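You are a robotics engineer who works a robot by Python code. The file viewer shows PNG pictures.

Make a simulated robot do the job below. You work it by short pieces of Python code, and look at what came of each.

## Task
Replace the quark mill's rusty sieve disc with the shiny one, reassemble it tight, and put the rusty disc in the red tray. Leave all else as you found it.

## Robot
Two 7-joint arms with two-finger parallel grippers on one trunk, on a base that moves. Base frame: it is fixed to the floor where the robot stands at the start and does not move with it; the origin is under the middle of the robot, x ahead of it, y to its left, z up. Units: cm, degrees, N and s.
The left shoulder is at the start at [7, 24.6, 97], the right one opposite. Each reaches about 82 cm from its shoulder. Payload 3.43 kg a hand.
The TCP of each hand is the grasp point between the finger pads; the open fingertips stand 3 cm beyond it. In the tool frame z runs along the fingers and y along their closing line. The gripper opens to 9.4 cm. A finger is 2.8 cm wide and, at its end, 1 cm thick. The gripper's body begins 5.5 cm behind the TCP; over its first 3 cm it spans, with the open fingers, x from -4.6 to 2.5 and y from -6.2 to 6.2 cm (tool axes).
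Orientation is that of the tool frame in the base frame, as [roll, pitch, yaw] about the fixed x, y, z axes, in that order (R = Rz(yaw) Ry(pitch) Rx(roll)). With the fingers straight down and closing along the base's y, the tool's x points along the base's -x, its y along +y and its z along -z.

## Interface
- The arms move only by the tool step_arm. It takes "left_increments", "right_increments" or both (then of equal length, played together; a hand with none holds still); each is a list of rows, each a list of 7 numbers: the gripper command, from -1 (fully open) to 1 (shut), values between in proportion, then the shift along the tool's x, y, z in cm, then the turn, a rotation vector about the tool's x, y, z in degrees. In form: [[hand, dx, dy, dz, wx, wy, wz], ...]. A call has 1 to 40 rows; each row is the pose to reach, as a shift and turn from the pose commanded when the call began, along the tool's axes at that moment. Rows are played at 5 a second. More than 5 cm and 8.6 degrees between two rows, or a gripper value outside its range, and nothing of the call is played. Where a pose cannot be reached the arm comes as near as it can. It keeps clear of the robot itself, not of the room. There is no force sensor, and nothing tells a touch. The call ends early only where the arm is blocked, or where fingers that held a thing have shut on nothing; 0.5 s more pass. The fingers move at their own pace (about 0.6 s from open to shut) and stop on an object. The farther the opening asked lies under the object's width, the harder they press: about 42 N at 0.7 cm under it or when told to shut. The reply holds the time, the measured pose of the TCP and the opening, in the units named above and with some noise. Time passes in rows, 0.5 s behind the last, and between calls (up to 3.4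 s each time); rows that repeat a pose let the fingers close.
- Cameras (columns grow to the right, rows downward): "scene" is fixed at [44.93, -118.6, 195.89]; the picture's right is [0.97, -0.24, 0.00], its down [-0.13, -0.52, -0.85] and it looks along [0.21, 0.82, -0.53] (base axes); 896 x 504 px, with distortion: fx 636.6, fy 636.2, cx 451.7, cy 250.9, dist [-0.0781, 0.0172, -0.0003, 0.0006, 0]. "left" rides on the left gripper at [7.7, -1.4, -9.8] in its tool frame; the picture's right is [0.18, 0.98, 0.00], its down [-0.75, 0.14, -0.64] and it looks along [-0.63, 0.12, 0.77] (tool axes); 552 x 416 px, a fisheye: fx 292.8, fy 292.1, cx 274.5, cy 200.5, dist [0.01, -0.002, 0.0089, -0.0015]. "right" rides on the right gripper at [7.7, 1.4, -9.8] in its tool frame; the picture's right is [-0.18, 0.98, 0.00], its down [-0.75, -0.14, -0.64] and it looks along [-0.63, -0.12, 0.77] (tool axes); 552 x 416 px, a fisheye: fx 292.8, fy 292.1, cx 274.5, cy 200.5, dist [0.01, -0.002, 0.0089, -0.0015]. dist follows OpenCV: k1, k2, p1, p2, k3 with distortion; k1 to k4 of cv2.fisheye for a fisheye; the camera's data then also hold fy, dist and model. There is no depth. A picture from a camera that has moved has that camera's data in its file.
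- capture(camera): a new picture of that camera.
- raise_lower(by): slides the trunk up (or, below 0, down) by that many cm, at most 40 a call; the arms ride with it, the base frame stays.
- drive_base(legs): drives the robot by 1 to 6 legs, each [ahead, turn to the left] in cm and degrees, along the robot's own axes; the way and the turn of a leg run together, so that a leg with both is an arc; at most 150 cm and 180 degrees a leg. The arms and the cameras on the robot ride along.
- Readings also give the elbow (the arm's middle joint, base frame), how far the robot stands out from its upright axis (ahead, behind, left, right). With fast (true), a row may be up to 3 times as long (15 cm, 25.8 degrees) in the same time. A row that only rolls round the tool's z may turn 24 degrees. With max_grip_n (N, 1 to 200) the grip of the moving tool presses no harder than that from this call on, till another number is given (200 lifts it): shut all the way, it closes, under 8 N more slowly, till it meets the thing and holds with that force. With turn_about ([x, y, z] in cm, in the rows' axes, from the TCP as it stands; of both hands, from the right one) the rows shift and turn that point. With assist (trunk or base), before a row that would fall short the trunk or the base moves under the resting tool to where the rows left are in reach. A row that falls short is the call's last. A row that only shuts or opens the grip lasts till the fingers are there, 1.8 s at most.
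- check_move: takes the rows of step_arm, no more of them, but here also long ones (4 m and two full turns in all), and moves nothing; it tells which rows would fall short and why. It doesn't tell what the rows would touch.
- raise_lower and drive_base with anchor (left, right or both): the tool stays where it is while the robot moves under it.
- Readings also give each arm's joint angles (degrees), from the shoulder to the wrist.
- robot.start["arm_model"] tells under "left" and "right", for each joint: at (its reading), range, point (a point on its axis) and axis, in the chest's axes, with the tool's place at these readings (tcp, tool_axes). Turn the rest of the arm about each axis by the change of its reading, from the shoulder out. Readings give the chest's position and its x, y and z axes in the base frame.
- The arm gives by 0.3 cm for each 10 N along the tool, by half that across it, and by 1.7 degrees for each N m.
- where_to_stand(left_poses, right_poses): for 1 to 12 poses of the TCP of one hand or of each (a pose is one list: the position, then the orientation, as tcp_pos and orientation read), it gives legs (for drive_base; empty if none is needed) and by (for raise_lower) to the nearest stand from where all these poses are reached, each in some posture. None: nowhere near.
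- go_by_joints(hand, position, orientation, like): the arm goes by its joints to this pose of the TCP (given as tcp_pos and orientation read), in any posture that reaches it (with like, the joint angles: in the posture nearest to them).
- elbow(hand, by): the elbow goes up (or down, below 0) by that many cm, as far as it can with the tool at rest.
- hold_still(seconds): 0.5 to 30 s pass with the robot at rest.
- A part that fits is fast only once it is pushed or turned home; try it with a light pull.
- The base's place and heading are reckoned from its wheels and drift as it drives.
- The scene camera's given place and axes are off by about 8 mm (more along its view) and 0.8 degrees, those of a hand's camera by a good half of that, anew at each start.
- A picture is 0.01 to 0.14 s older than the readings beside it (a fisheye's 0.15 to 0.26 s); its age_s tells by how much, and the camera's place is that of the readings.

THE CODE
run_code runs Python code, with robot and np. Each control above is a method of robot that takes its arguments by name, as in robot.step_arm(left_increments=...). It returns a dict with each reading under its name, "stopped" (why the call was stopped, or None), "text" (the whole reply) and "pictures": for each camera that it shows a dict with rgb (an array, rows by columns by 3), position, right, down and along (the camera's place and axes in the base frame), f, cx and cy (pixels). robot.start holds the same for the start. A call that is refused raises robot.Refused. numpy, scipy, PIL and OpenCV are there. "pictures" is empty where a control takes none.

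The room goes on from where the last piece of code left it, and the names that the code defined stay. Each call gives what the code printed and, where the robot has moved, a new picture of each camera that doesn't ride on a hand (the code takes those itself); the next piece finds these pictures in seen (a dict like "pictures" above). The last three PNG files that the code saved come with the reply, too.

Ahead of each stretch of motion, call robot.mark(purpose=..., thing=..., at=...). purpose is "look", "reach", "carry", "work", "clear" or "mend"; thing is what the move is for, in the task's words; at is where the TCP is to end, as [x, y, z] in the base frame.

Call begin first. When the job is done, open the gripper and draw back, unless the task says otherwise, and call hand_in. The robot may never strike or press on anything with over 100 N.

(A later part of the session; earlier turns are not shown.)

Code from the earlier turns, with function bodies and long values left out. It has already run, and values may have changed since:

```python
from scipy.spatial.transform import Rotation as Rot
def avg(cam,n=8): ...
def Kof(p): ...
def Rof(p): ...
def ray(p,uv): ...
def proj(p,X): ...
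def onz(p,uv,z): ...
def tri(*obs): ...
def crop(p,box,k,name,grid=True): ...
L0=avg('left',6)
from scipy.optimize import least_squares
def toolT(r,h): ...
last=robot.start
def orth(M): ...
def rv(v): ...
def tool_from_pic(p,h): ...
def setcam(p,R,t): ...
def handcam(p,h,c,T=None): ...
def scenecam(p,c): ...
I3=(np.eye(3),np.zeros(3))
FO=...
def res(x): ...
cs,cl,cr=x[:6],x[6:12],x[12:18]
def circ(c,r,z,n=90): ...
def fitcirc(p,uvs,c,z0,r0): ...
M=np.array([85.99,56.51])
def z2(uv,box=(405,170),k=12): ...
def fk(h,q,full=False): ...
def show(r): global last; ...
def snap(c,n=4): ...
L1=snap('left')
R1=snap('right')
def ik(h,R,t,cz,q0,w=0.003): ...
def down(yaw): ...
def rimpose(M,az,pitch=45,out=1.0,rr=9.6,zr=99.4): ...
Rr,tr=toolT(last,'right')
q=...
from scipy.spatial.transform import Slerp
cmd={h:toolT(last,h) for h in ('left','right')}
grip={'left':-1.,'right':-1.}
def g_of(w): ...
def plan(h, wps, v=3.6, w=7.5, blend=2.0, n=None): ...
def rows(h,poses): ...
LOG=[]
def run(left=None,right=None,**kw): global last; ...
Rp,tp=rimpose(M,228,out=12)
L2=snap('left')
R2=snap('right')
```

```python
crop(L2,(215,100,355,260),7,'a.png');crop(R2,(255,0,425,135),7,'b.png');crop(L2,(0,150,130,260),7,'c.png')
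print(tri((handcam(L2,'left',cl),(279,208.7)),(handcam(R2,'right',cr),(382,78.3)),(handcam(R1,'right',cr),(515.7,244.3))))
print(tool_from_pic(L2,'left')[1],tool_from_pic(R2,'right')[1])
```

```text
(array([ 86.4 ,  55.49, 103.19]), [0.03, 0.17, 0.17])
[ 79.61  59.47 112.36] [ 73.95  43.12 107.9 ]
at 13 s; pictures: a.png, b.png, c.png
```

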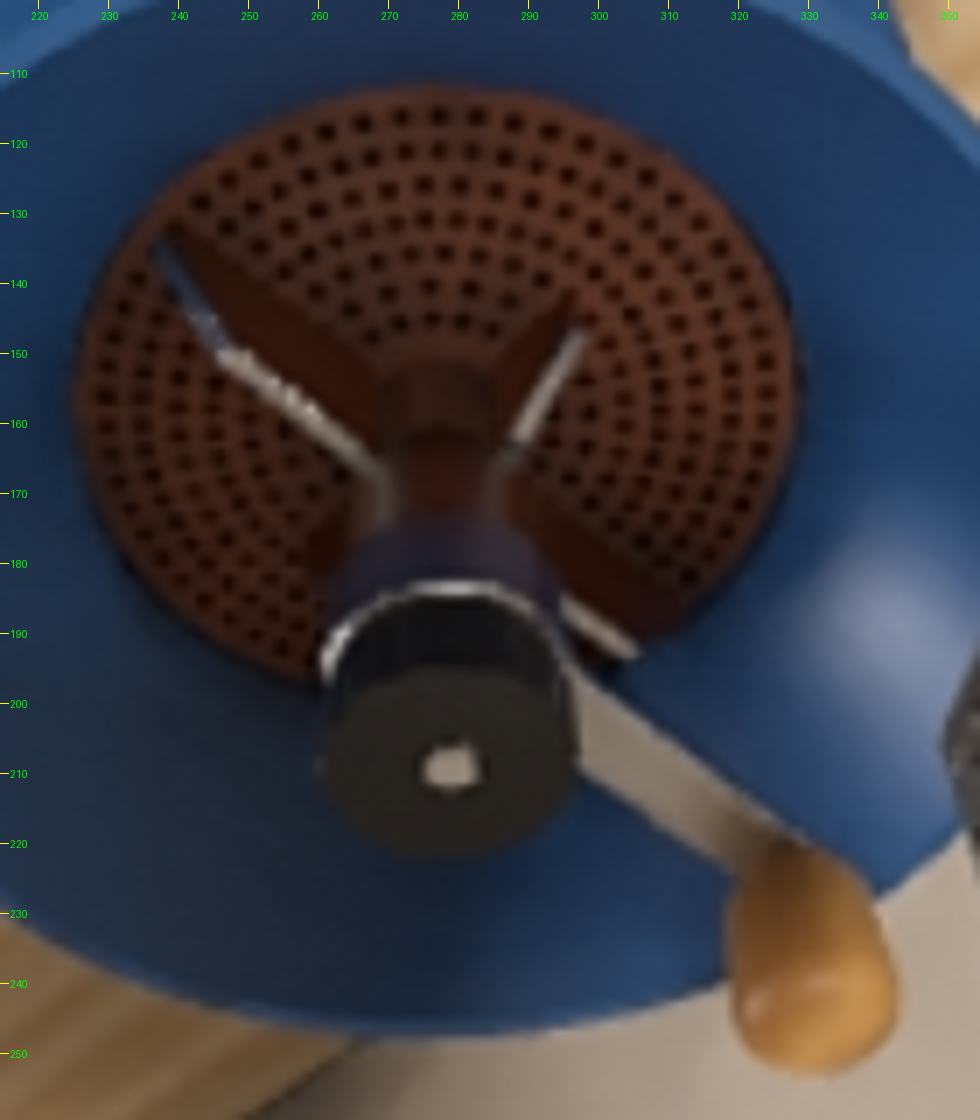

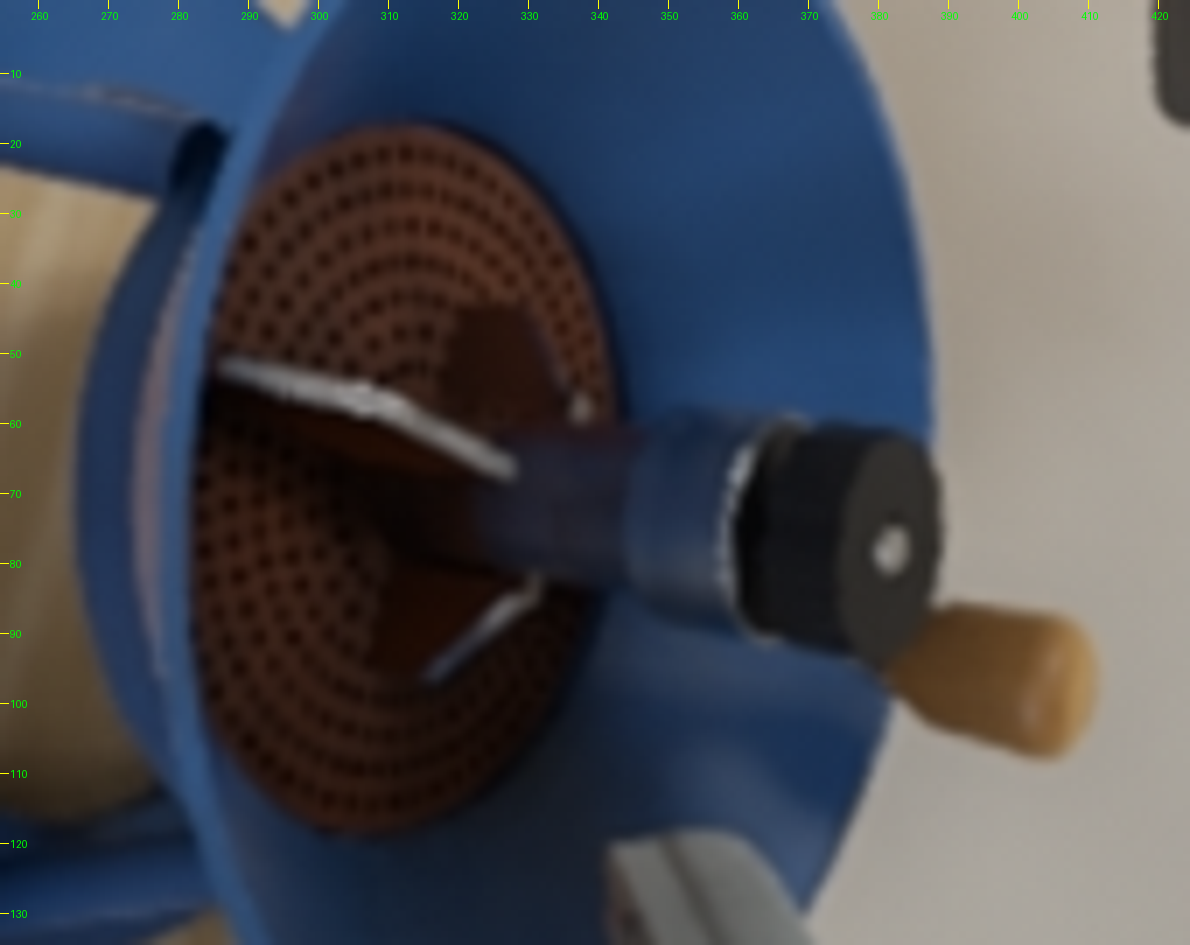

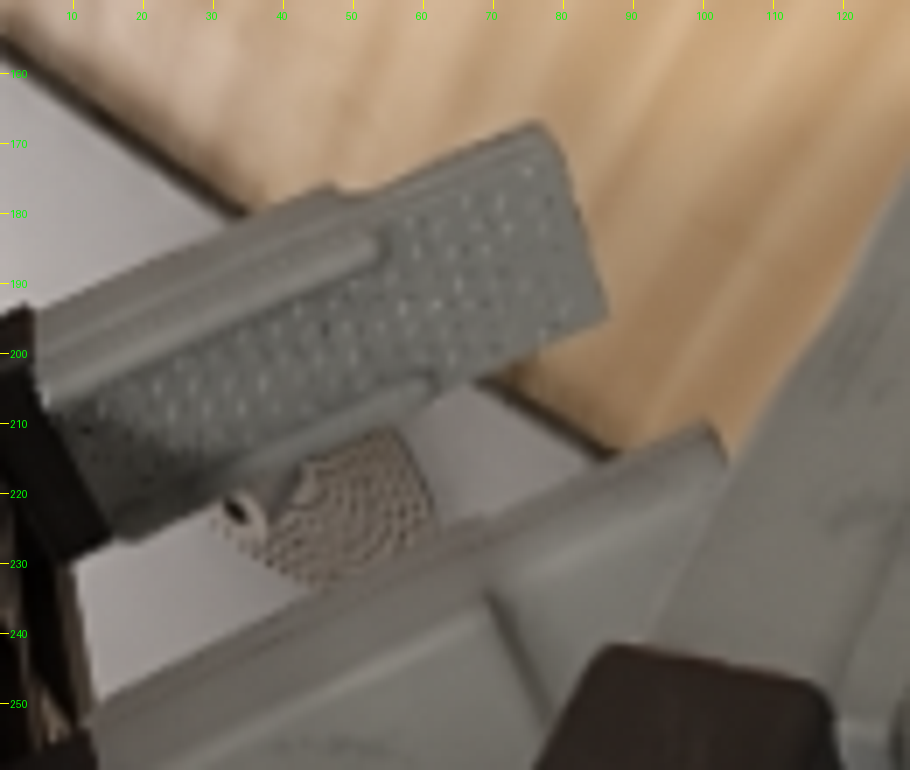

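```python
robot.mark(purpose='reach',thing='quark mill nut',at=[86.4,55.5,108.3])
run(left=plan('left',[([85,56.3,110.5],down(78),g_of(7))]))
L3=snap('left');R3=snap('right')
run(left=plan('left',[([86.5,55.5,108.3],down(22),g_of(4.8))]))
L4=snap('left');R4=snap('right')
crop(L3,(0,0,552,416),2,'a.png');crop(L4,(0,0,552,416),2,'b.png');crop(R4,(0,0,552,416),2,'c.png')
for P in (L3,L4): print(tool_from_pic(P,'left')[1])
```

```text
left 10 rows; at [ 84.88  56.42 110.59] [-179.9, -0.1, 78.3] err [-0.12  0.12  0.09] [0.12 0.08 0.3 ] gap 7.01 q [136.2, -2.0, -22.4, 65.5, 43.1, -88.2, -92.1] chest 116.99
left 10 rows; at [ 86.42  55.48 108.25] [-179.9, 0.0, 22.2] err [-0.08 -0.02 -0.05] [0.09 0.04 0.2 ] gap 4.79 q [133.6, 4.0, -12.2, 61.9, 31.1, -85.5, -142.4] chest 117.03
[ 84.87  56.35 110.41]
[ 86.5   55.47 108.34]
at 18 s; pictures: scene, a.png, b.png, c.png
```

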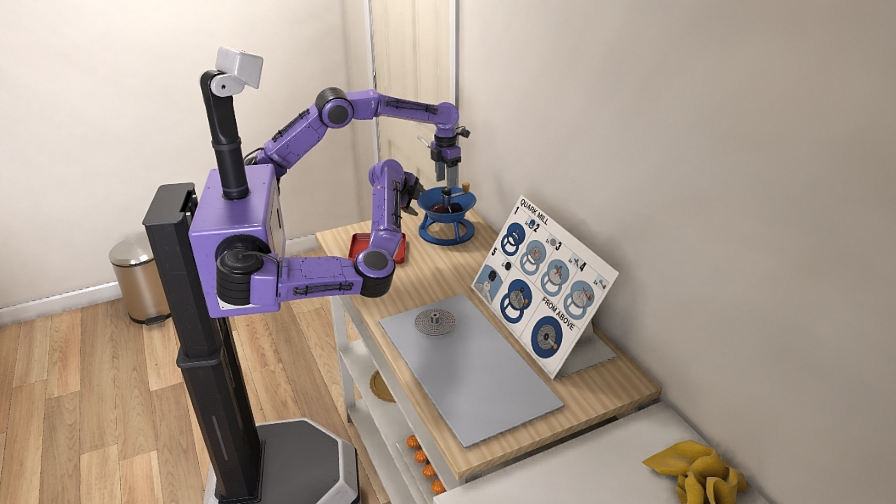

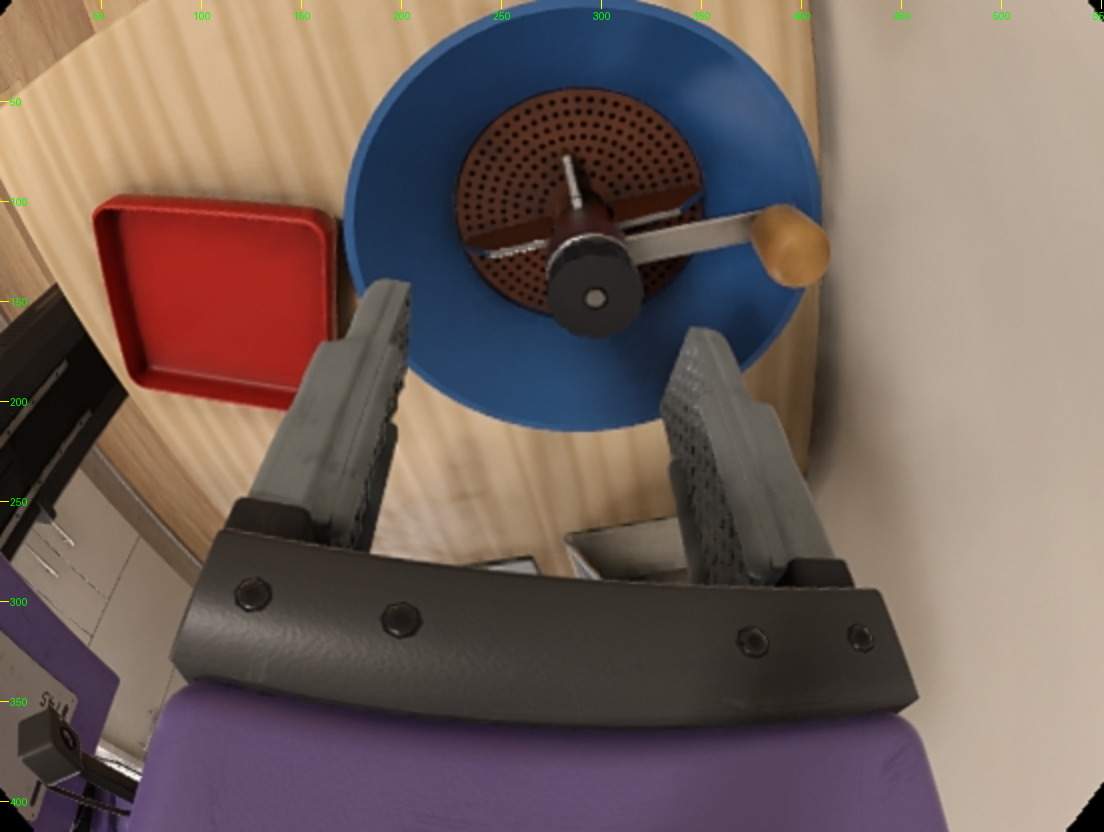

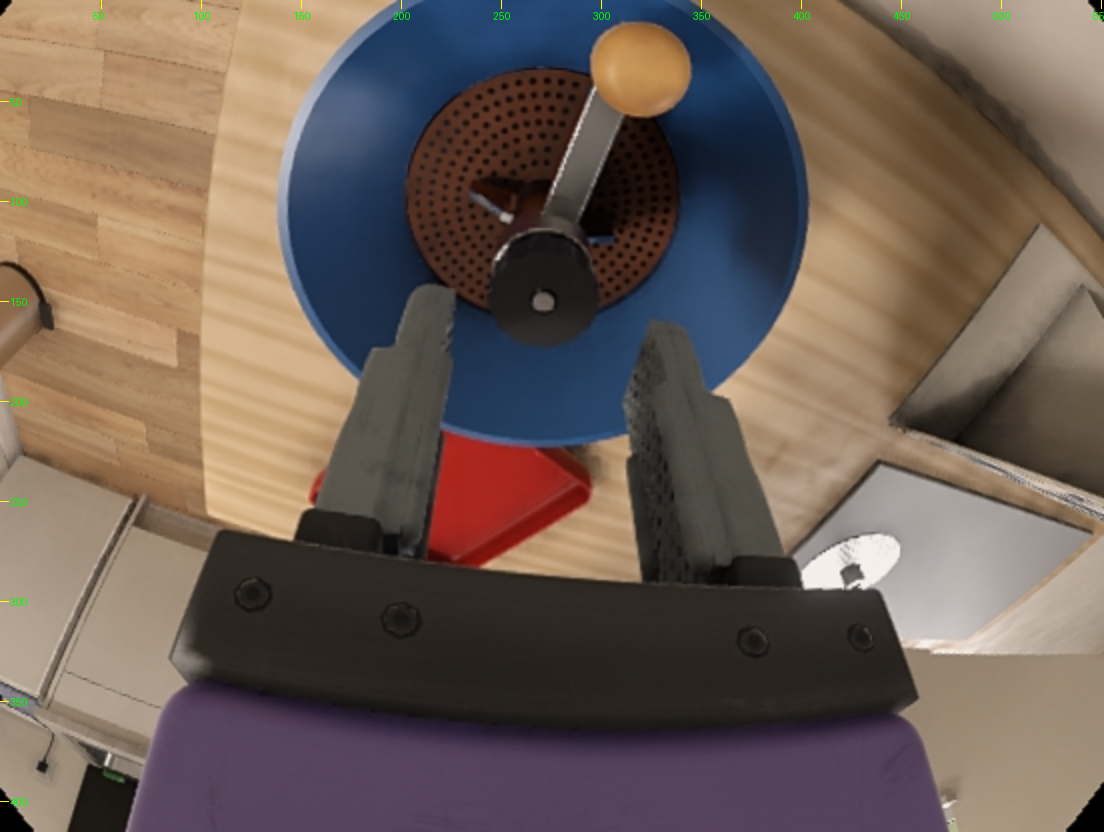

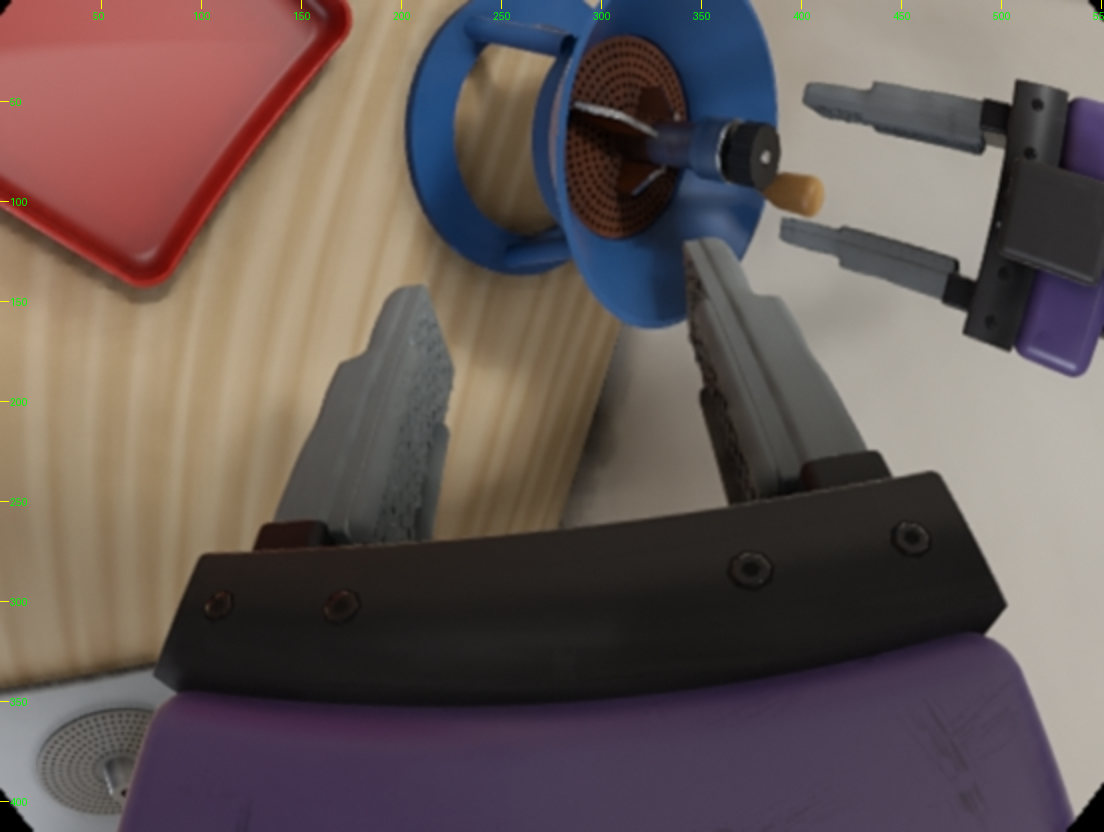

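```python
from scipy.ndimage import map_coordinates, gaussian_filter
from PIL import ImageDraw
def pose_est(p,h,c=None):
    Ts=[tool_from_pic(p,h),toolT(p['r'],h)]
    if c is not None: Ts+= [c,c]
    return orth(sum(T[0] for T in Ts)),np.mean([T[1] for T in Ts],0)
L1['T']=pose_est(L1,'left');R1['T']=pose_est(R1,'right')
L2['T']=pose_est(L2,'left',LOG[0][1]);R2['T']=pose_est(R2,'right',LOG[1][1]);L3['T']=pose_est(L3,'left',LOG[2][1]);L4['T']=pose_est(L4,'left',LOG[3][1]);R4['T']=pose_est(R4,'right',LOG[1][1])
for P in (L1,L2,L3,L4): P['h']='left'
for P in (R1,R2,R4): P['h']='right'
CAL={'left':cl.copy(),'right':cr.copy()}
def cam(p): return handcam(p,p['h'],CAL[p['h']],p['T'])
def snap(c,n=4):
    p=avg(c,n);p['r']={k:v for k,v in last.items() if k not in('pictures','text')}
    if c!='scene': p['h']=c;p['cmd']=cmd[c];p['T']=pose_est(p,c,cmd[c])
    return p
def overlay(p,curves,box,k,name,pts=None):
    im=crop(p,box,k,name);d=ImageDraw.Draw(im)
    for X in curves:
        uv=(np.atleast_2d(proj(p,X))-box[:2]+.5)*k
        for u,v in uv: d.ellipse([u-1,v-1,u+1,v+1],fill=(0,255,0))
    if pts is not None:
        for u,v in (np.array(pts)-box[:2]+.5)*k: d.ellipse([u-1,v-1,u+1,v+1],fill=(255,0,255))
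    im.save(name);return im
def edges(p,X,rad=3,thr=3.):
    uv=proj(p,X);tn=np.gradient(uv,axis=0);tn/=np.linalg.norm(tn,axis=1)[:,None];nn=np.c_[tn[:,1],-tn[:,0]]
    im=gaussian_filter(p['rgb'].astype(float),(.6,.6,0));s=np.arange(-rad,rad+.01,.2);out=[]
    for a,n in zip(uv,nn):
        Q=a+s[:,None]*n
        if Q.min()<1 or Q[:,0].max()>im.shape[1]-2 or Q[:,1].max()>im.shape[0]-2: continue
        v=np.array([map_coordinates(im[...,c],[Q[:,1],Q[:,0]],order=1) for c in range(3)])
        g=gaussian_filter(np.linalg.norm(np.gradient(v,.2,axis=1),axis=0),2.0);i=g.argmax()
        if 1<i<len(s)-2 and g[i]>thr: out.append(Q[i])
    return np.array(out).reshape(-1,2)
crop(L3,(260,105,335,180),8,'a.png');crop(L4,(205,100,350,215),8,'b.png');crop(L4,(400,190,552,310),7,'c.png')
print(tri((cam(L2),(279,209)),(cam(L3),(297.5,148.7)),(cam(L4),(271.3,150))))
```

```text
(array([ 86.62,  55.56, 103.34]), [0.02, 0.13, 0.11])
at 18 s; pictures: a.png, b.png, c.png
```

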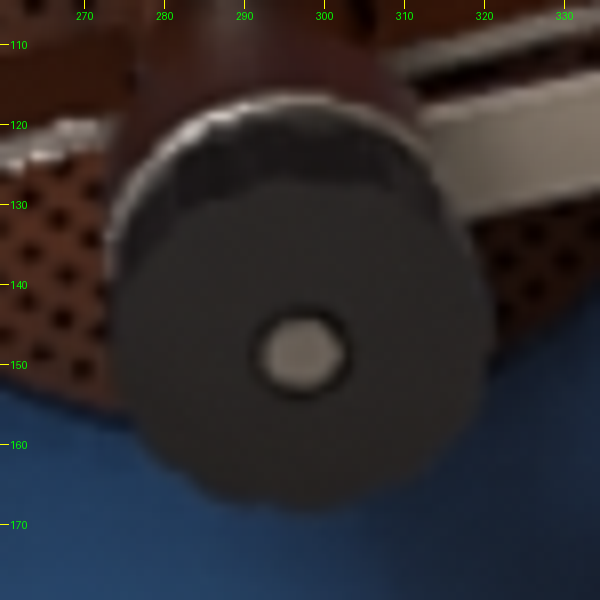

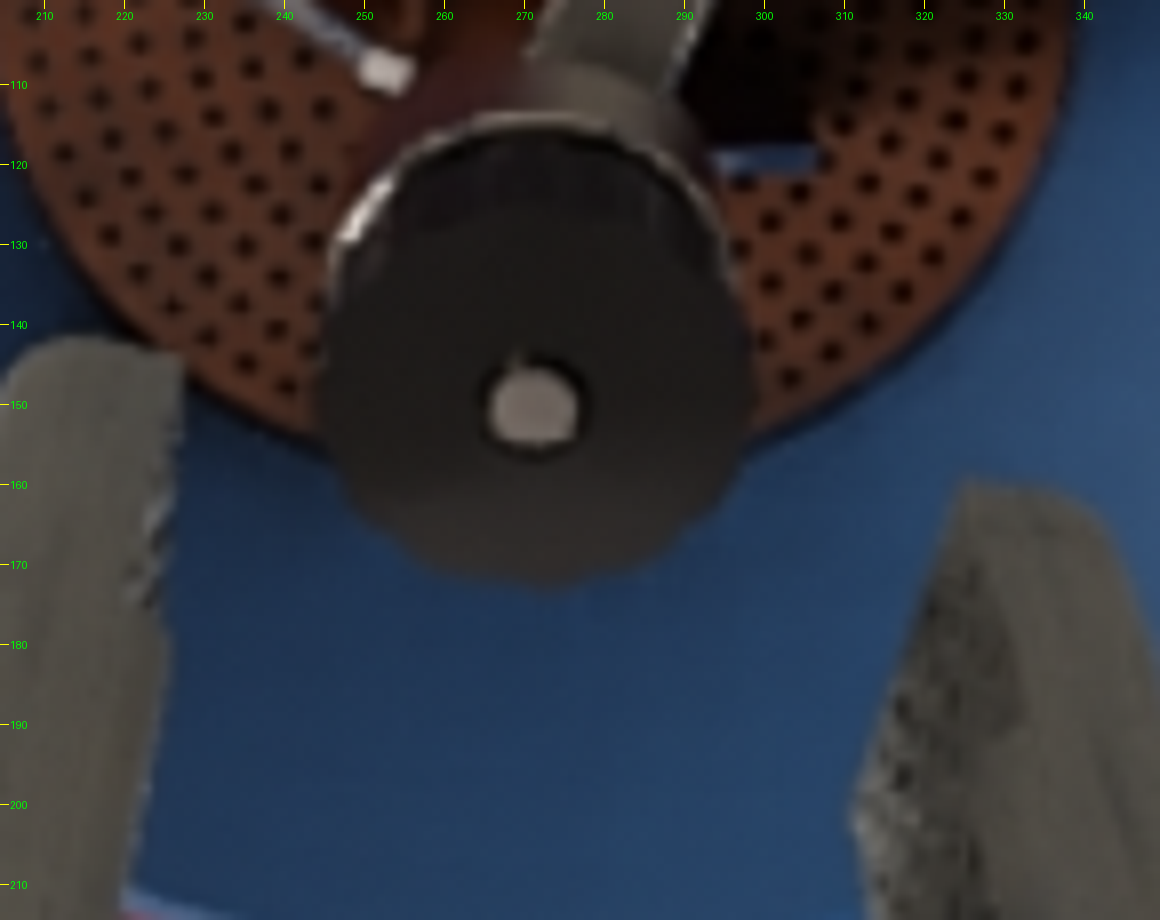

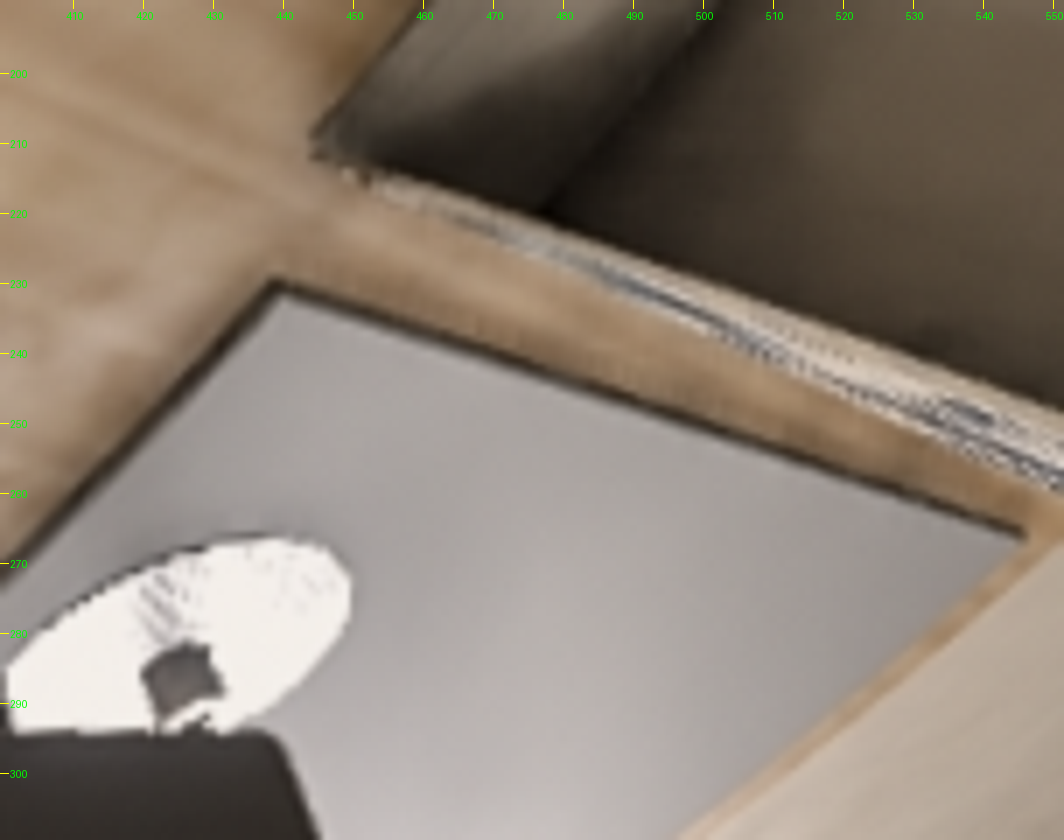

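```python
M=np.array([86.55,55.55])
V={'L1':L1,'R1':R1,'L2':L2,'R2':R2,'L3':L3,'L4':L4}
PO={'sp':{'L2':(279,209.3),'L3':(297.3,148.6),'L4':(271.2,150.2),'R2':(382,78.2),'R1':(515.7,244.3)},
 'matBL':{'R1':(243.3,200.7),'L1':(17.3,188.8),'L4':(439.3,231.3)},
 'hub':{'R1':(141.4,170),'L2':(33.4,222.5)},
 'tabBL':{'L1':(287.3,263.7),'L2':(438.5,118.8)}}
CI={'rim':[9.6,99.5],'disc':[5.55,95.3],'ring':[9.1,88.3]}
CV={'rim':['L2','L3','L4','R2'],'disc':['L2','L3','L4','R2']}
def fcorn(gap,fw=1.35,fz=2.97): return np.array([[fw,gap/2,fz],[-fw,gap/2,fz],[fw,-gap/2,fz],[-fw,-gap/2,fz]])
FOB=[('left',9.41,FO['left'],[0,1,2,3]),('right',9.39,FO['right'],[0,1,2,3]),('left',4.79,np.array([(324.5,159.3),(310.5,200.5),(227.7,143.5)]),[0,1,2])]
for n in CV:
    for v in CV[n]:
        e=edges(cam(V[v]),circ(M,*CI[n]),6)
        f=least_squares(lambda x:np.linalg.norm(onz(cam(V[v]),e,x[1])[:,:2]-M,axis=1)-x[0],CI[n],loss='cauchy',f_scale=.05);print(n,v,f.x,np.median(abs(f.fun)))
def BA(rad):
    global M
    E={(n,v):edges(cam(V[v]),circ(M,*CI[n],72),rad) for n in CV for v in CV[n]}
    vs=list(V);ps=list(PO);cn=list(CV)
    for v in vs: V[v].setdefault('T0',V[v]['T'])
    def un(x):
        c={'left':x[:6],'right':x[6:12]};m=x[12:14];i=16
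        ci=x[i:i+2*len(cn)].reshape(-1,2);i+=2*len(cn);P=x[i:i+3*len(ps)].reshape(-1,3);i+=3*len(ps);D=x[i:].reshape(-1,6)
        T={v:(rv(d[3:])@V[v]['T0'][0],V[v]['T0'][1]+d[:3]) for v,d in zip(vs,D)}
        return c,m,ci,P,D,T
    def res(x):
        c,m,ci,P,D,T=un(x);C={v:handcam(V[v],V[v]['h'],c[V[v]['h']],T[v]) for v in vs}
        o=[c['left']/[.45,.45,.8,.45,.45,.45],c['right']/[.45,.45,.8,.45,.45,.45],(x[14:16]-[1.38,3])/[.05,.1],(D/[.07,.07,.07,.12,.12,.12]).ravel(),(P[0,:2]-m)/.01]
        for n,X in zip(ps,P):
            for v,uv in PO[n].items(): o.append((proj(C[v],X)-uv)/(.3 if n=='sp' else .7))
        for h,g,uv,ix in FOB: o.append(((proj(handcam(L0,h,c[h],I3),fcorn(g,*x[14:16])[ix])-uv)/1).ravel())
        for (n,v),e in E.items():
            r,z=ci[cn.index(n)];d=(np.linalg.norm(onz(C[v],e,z)[:,:2]-m,axis=1)-r)/.06
            o.append(.5*np.sign(d)*np.sqrt(np.log1p(d*d)))
        return np.concatenate(o)
    P0=[tri(*[(cam(V[v]),uv) for v,uv in PO[n].items()])[0] for n in ps]
    D0=[np.r_[V[v]['T'][1]-V[v]['T0'][1],np.degrees(Rot.from_matrix(V[v]['T'][0]@V[v]['T0'][0].T).as_rotvec())] for v in vs]
    f=least_squares(res,np.r_[CAL['left'],CAL['right'],M,1.35,2.97,np.ravel([CI[n] for n in cn]),np.ravel(P0),np.ravel(D0)])
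    c,M,ci,P,D,T=un(f.x);CAL.update(c)
    for n,a in zip(cn,ci): CI[n]=list(a)
    for v in vs: V[v]['T']=T[v]
    sd=np.sqrt(np.diag(np.linalg.inv(f.jac.T@f.jac)))
    print(c,M,f.x[14:16],ci,dict(zip(ps,P)),D,sd[:23],f.cost,sep='\n');return dict(zip(ps,P))
PT=BA(5);PT=BA(2)
overlay(cam(L3),[circ(M,*CI[n]) for n in CI]+[circ(M,1.5,PT['sp'][2],30)],(160,0,420,230),4,'a.png')
overlay(cam(R2),[circ(M,*CI[n]) for n in CI]+[circ(M,1.5,PT['sp'][2],30)],(195,0,420,170),6,'b.png')
```

```text
rim L2 [ 9.31 99.58] 0.0276068817199997
rim L3 [ 9.27 99.73] 0.02960023360613384
rim L4 [ 9.48 99.22] 0.04924061611744612
rim R2 [ 9.37 99.29] 0.06095152708245255
disc L2 [ 5.49 95.58] 0.07512624885579466
disc L3 [ 5.42 95.81] 0.03295336117346448
disc L4 [ 5.58 95.26] 0.07116522278429382
disc R2 [ 5.53 95.53] 0.12545016182507673
{'left': array([-0.04, -0.7 , -0.07,  0.42,  0.44,  0.48]), 'right': array([-0.21, -0.03,  0.8 , -0.31,  0.06,  0.09])}
[86.61 55.55]
[1.35 2.96]
[[ 9.37 99.43]
 [ 5.52 95.59]]
{'sp': array([ 86.62,  55.55, 103.29]), 'matBL': array([82.42, 20.77, 88.8 ]), 'hub': array([72.25,  9.81, 90.99]), 'tabBL': array([97.73, 75.79, 87.03])}
[[-0.01 -0.02  0.01 -0.04  0.01 -0.05]
 [ 0.06 -0.01  0.03  0.08 -0.05 -0.09]
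 [-0.02 -0.01 -0.02  0.03 -0.05 -0.05]
 [-0.04  0.02  0.02 -0.03  0.02  0.03]
 [ 0.05  0.09 -0.05  0.04  0.01  0.01]
 [-0.03 -0.08  0.02 -0.06 -0.03  0.07]]
[0.04 0.07 0.09 0.15 0.15 0.15 0.05 0.08 0.09 0.19 0.17 0.14 0.05 0.05
 0.02 0.09 0.04 0.1  0.02 0.1  0.05 0.05 0.09]
82.83450795115165
{'left': array([-0.04, -0.71, -0.07,  0.41,  0.46,  0.48]), 'right': array([-0.22, -0.05,  0.81, -0.34,  0.07,  0.09])}
[86.62 55.55]
[1.35 2.97]
[[ 9.37 99.43]
 [ 5.54 95.59]]
{'sp': array([ 86.62,  55.55, 103.28]), 'matBL': array([82.42, 20.77, 88.81]), 'hub': array([72.26,  9.82, 91.  ]), 'tabBL': array([97.71, 75.8 , 87.06])}
[[-0.01 -0.02  0.01 -0.05  0.01 -0.05]
 [ 0.06 -0.01  0.03  0.08 -0.04 -0.09]
 [-0.03 -0.01 -0.01  0.02 -0.05 -0.05]
 [-0.03  0.02  0.01 -0.03  0.01  0.04]
 [ 0.05  0.09 -0.05  0.04 -0.    0.01]
 [-0.03 -0.08  0.02 -0.07 -0.03  0.07]]
[0.04 0.07 0.09 0.15 0.15 0.15 0.05 0.08 0.09 0.18 0.16 0.13 0.05 0.05
 0.02 0.09 0.04 0.09 0.02 0.1  0.05 0.05 0.09]
38.69389984072986
at 18 s; pictures: a.png, b.png
```

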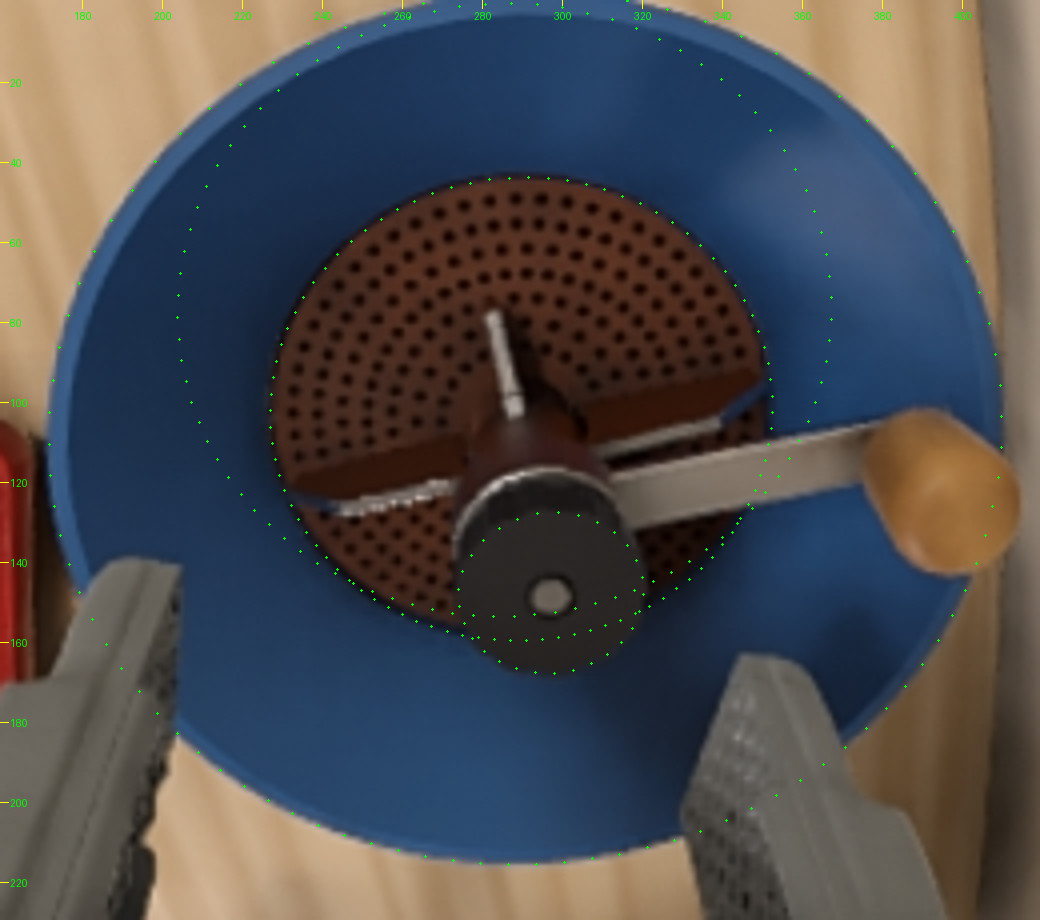

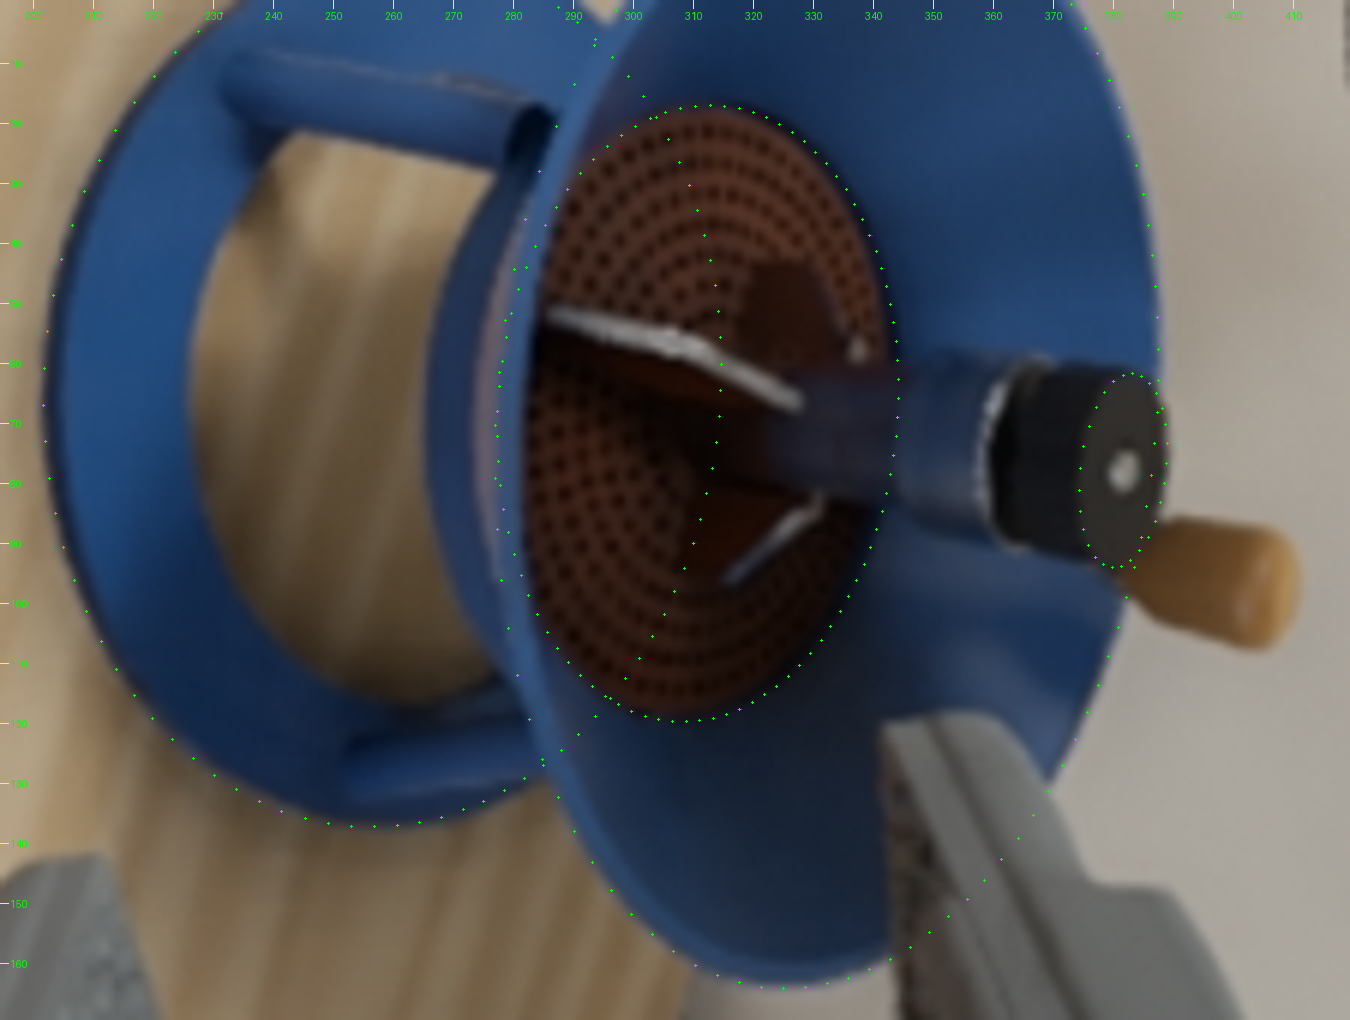

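```python
def oncyl(p,uv,r,c=None):
    c=M if c is None else c
    d=ray(p,uv);o=p['position'];a=d[:2]@d[:2];b=d[:2]@(o[:2]-c);cc=(o[:2]-c)@(o[:2]-c)-r*r
    s=(-b-np.sqrt(b*b-a*cc))/a;return o+d*s
def tang(p,uv,c=None):
    c=M if c is None else c
    d=ray(p,uv);o=p['position'];s=-(d[:2]@(o[:2]-c))/(d[:2]@d[:2]);X=o+d*s;return np.array([np.linalg.norm(X[:2]-c),X[2]])
p=cam(R2)
for n,uv in dict(padL=(336,60.3),padR=(336,83),crL=(354,58),crR=(353,89),nutL=(375,60),nutR=(373,93)).items(): print(n,tang(p,uv))
for n,uv,r in (('nut top',(374,78),1.55),('nut knurl bottom',(364.5,77),1.55),('crank top',(358.5,76),1.55),('crank bot',(344,75),1.55),('paddle hub bot?',(323,73),1.25),('?',(312,72),1.25),('cone base',(273.5,72),6.0),('cyl bot',(265,72),6.0),('ring bot',(201.5,68),9.1),('ring top',(204.5,68),9.1)): print(n,oncyl(p,uv,r))
for v in ('L2','L3','L4','R2'):
    e=edges(cam(V[v]),circ(M,9.05,99.43),2);d=np.linalg.norm(onz(cam(V[v]),e,99.43)[:,:2]-M,axis=1);print(v,np.percentile(d,[25,50,75]))
p=cam(L2)
for n,uv,r in (('disc hub bot',(277,151),1.05),('pad bot',(277.5,161),1.25),('crank bot',(278,173),1.55),('crank top',(278.5,183),1.55)): print(n,oncyl(p,uv,r))
print('knob',tri((cam(L2),(331,243)),(cam(L3),(398,126)),(cam(L4),(320.5,34)),(cam(R2),(406,97))))
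print('arm',tri((cam(L3),(317,118.5)),(cam(L4),(272,102))))
print('blade tips',tri((cam(L2),(246,150)),(cam(L3),(244,127)),(cam(R2),(308,56.5))),tri((cam(L2),(236.5,135)),(cam(L3),(233,122.5)),(cam(R2),(286.5,52))))
print('short blade',tri((cam(L2),(297.5,147)),(cam(L3),(282.7,77.5)),(cam(L4),(235.5,96.5))),tri((cam(L2),(288.5,162)),(cam(L3),(288,102)),(cam(L4),(253,109)),(cam(R2),(337.5,58))))
g=dict(R2);g['rgb']=(255*(R2['rgb']/255.)**.55).astype(np.uint8);crop(g,(280,35,415,115),10,'a.png')
```

```text
padL [ 1.12 98.12]
padR [ 1.18 98.39]
crL [  1.52 100.17]
crR [  1.49 100.44]
nutL [  1.56 102.41]
nutR [  1.52 102.61]
nut top [ 85.31  54.72 103.26]
nut knurl bottom [ 85.34  54.68 102.32]
crank top [ 85.33  54.69 101.7 ]
crank bot [ 85.39  54.61 100.17]
paddle hub bot? [85.7  54.7  97.54]
? [85.72 54.68 96.16]
cone base [81.64 52.21 95.57]
cyl bot [81.67 52.15 94.43]
ring bot [78.82 50.87 88.23]
ring top [78.81 50.87 88.83]
L2 [8.95 8.96 8.98]
L3 [8.98 8.98 9.  ]
L4 [8.96 8.97 8.99]
R2 [8.92 8.95 9.33]
disc hub bot [85.74 56.13 95.29]
pad bot [85.58 56.24 97.6 ]
crank bot [ 85.33  56.41 100.14]
crank top [ 85.33  56.42 101.66]
knob (array([ 93.28,  57.2 , 103.26]), [0.1, 0.06, 0.16, 0.12])
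arm (array([ 88.24,  56.49, 100.52]), [0.02, 0.02])
blade tips (array([82.68, 54.62, 97.77]), [0.09, 0.03, 0.06]) (array([81.52, 54.3 , 96.16]), [0.11, 0.09, 0.03])
short blade (array([85.95, 58.37, 96.42]), [0.04, 0.05, 0.09]) (array([86.25, 56.94, 97.93]), [0.23, 0.13, 0.09, 0.07])
at 18 s; pictures: a.png
```

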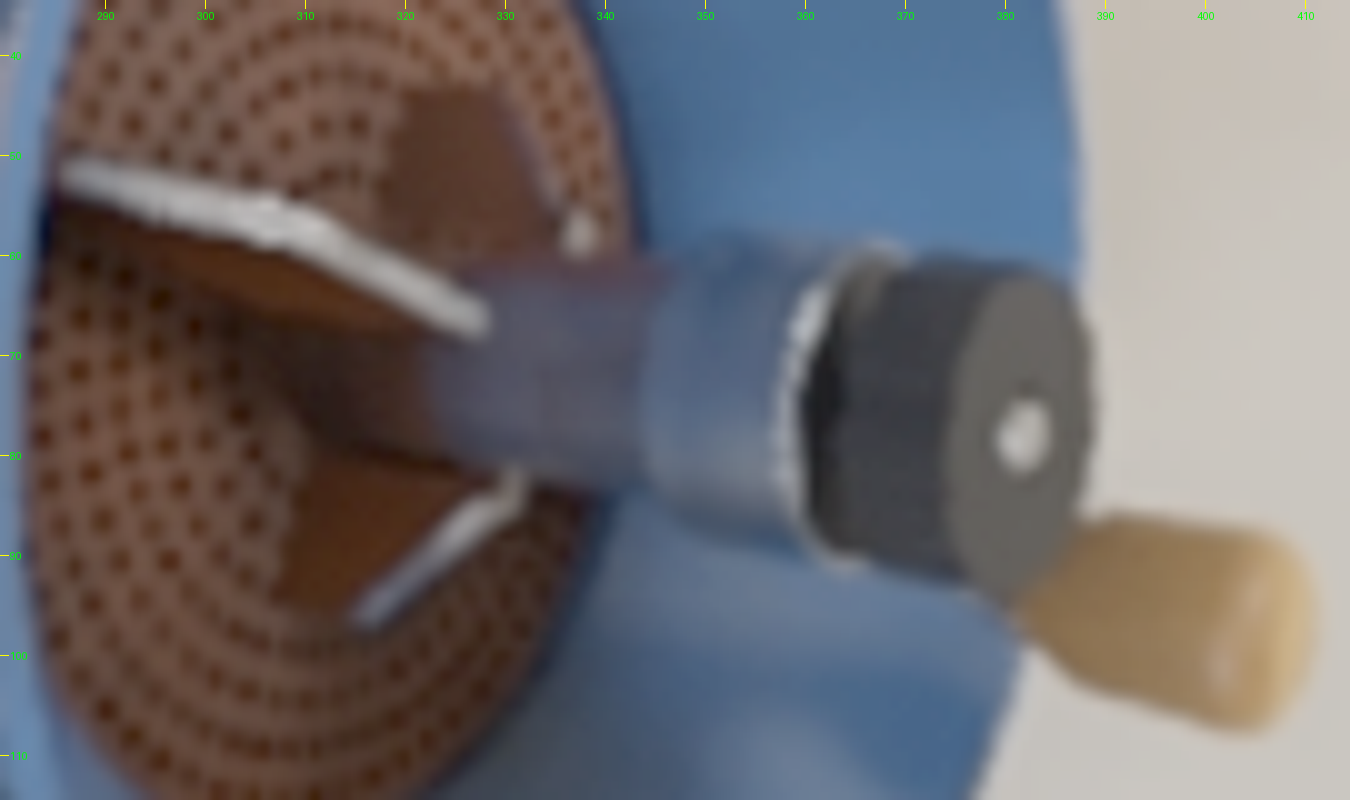

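```python
RH,tH=rimpose(M,228,pitch=47.5,out=1.2,rr=9.12,zr=99.43)
tH0=rimpose(M,228,pitch=47.5,out=6,rr=9.12,zr=99.43)[1]
print(L4['T'][1]-cmd['left'][1],L3['T'][1]-LOG[2][1][1],L2['T'][1]-LOG[0][1][1],R2['T'][1]-cmd['right'][1])
pr=plan('right',[(tH0,RH,g_of(2.6)),(tH,None,None,2.0)])
pl=plan('left',[([M[0]+.05,M[1]+.04,105.05],down(14),g_of(4.2),1.0)],n=len(pr))
ex=[(down(14+a),pl[-1][1],pl[-1][2]) for a in range(20,330,20)]
r=robot.check_move(left_increments=rows('left',pl+ex),right_increments=rows('right',pr+[pr[-1]]*len(ex)));print(r['text'])
```

```text
[-0.05 -0.09  0.01] [-0.01  0.14 -0.05] [-0.19  0.01 -0.01] [ 0.    0.05 -0.01]
every row is in reach
at 18 s; pictures: scene
```

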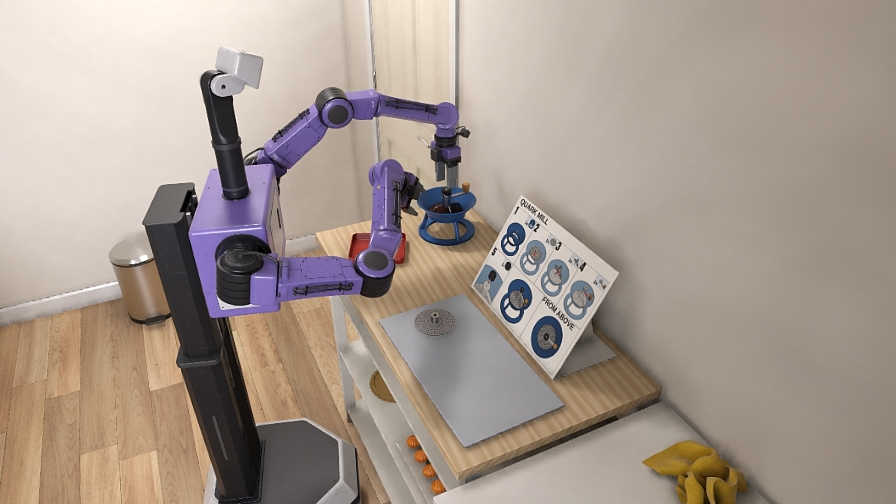

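```python
robot.mark(purpose='reach',thing='quark mill nut and rim',at=[86.6,55.6,105.05])
run(left=pl,right=pr)
L5=snap('left');R5=snap('right')
cv=[circ(M,*CI[n]) for n in ('rim','disc')]+[circ(M,1.55,103.28,30),circ(M,.31,103.28,10)]
overlay(cam(L5),cv,(130,0,430,290),4,'a.png');overlay(cam(R5),cv,(130,0,552,330),3,'b.png')
```

```text
left 7 rows; at [ 86.66  55.57 104.95] [-179.9, 0.1, 14.1] err [-0.01 -0.02 -0.1 ] [0.07 0.12 0.1 ] gap 4.17 q [130.9, 4.3, -12.1, 63.2, 29.8, -80.6, -152.7] chest 117.02
right 7 rows; at [ 80.07  48.15 100.4 ] [137.6, -0.2, 138.1] err [ 0.1  -0.02  0.09] [0.06 0.22 0.1 ] gap 2.62 q [75.3, -17.4, 106.2, 54.2, 35.7, 66.9, -89.5] chest 117.02
at 20 s; pictures: scene, a.png, b.png
```

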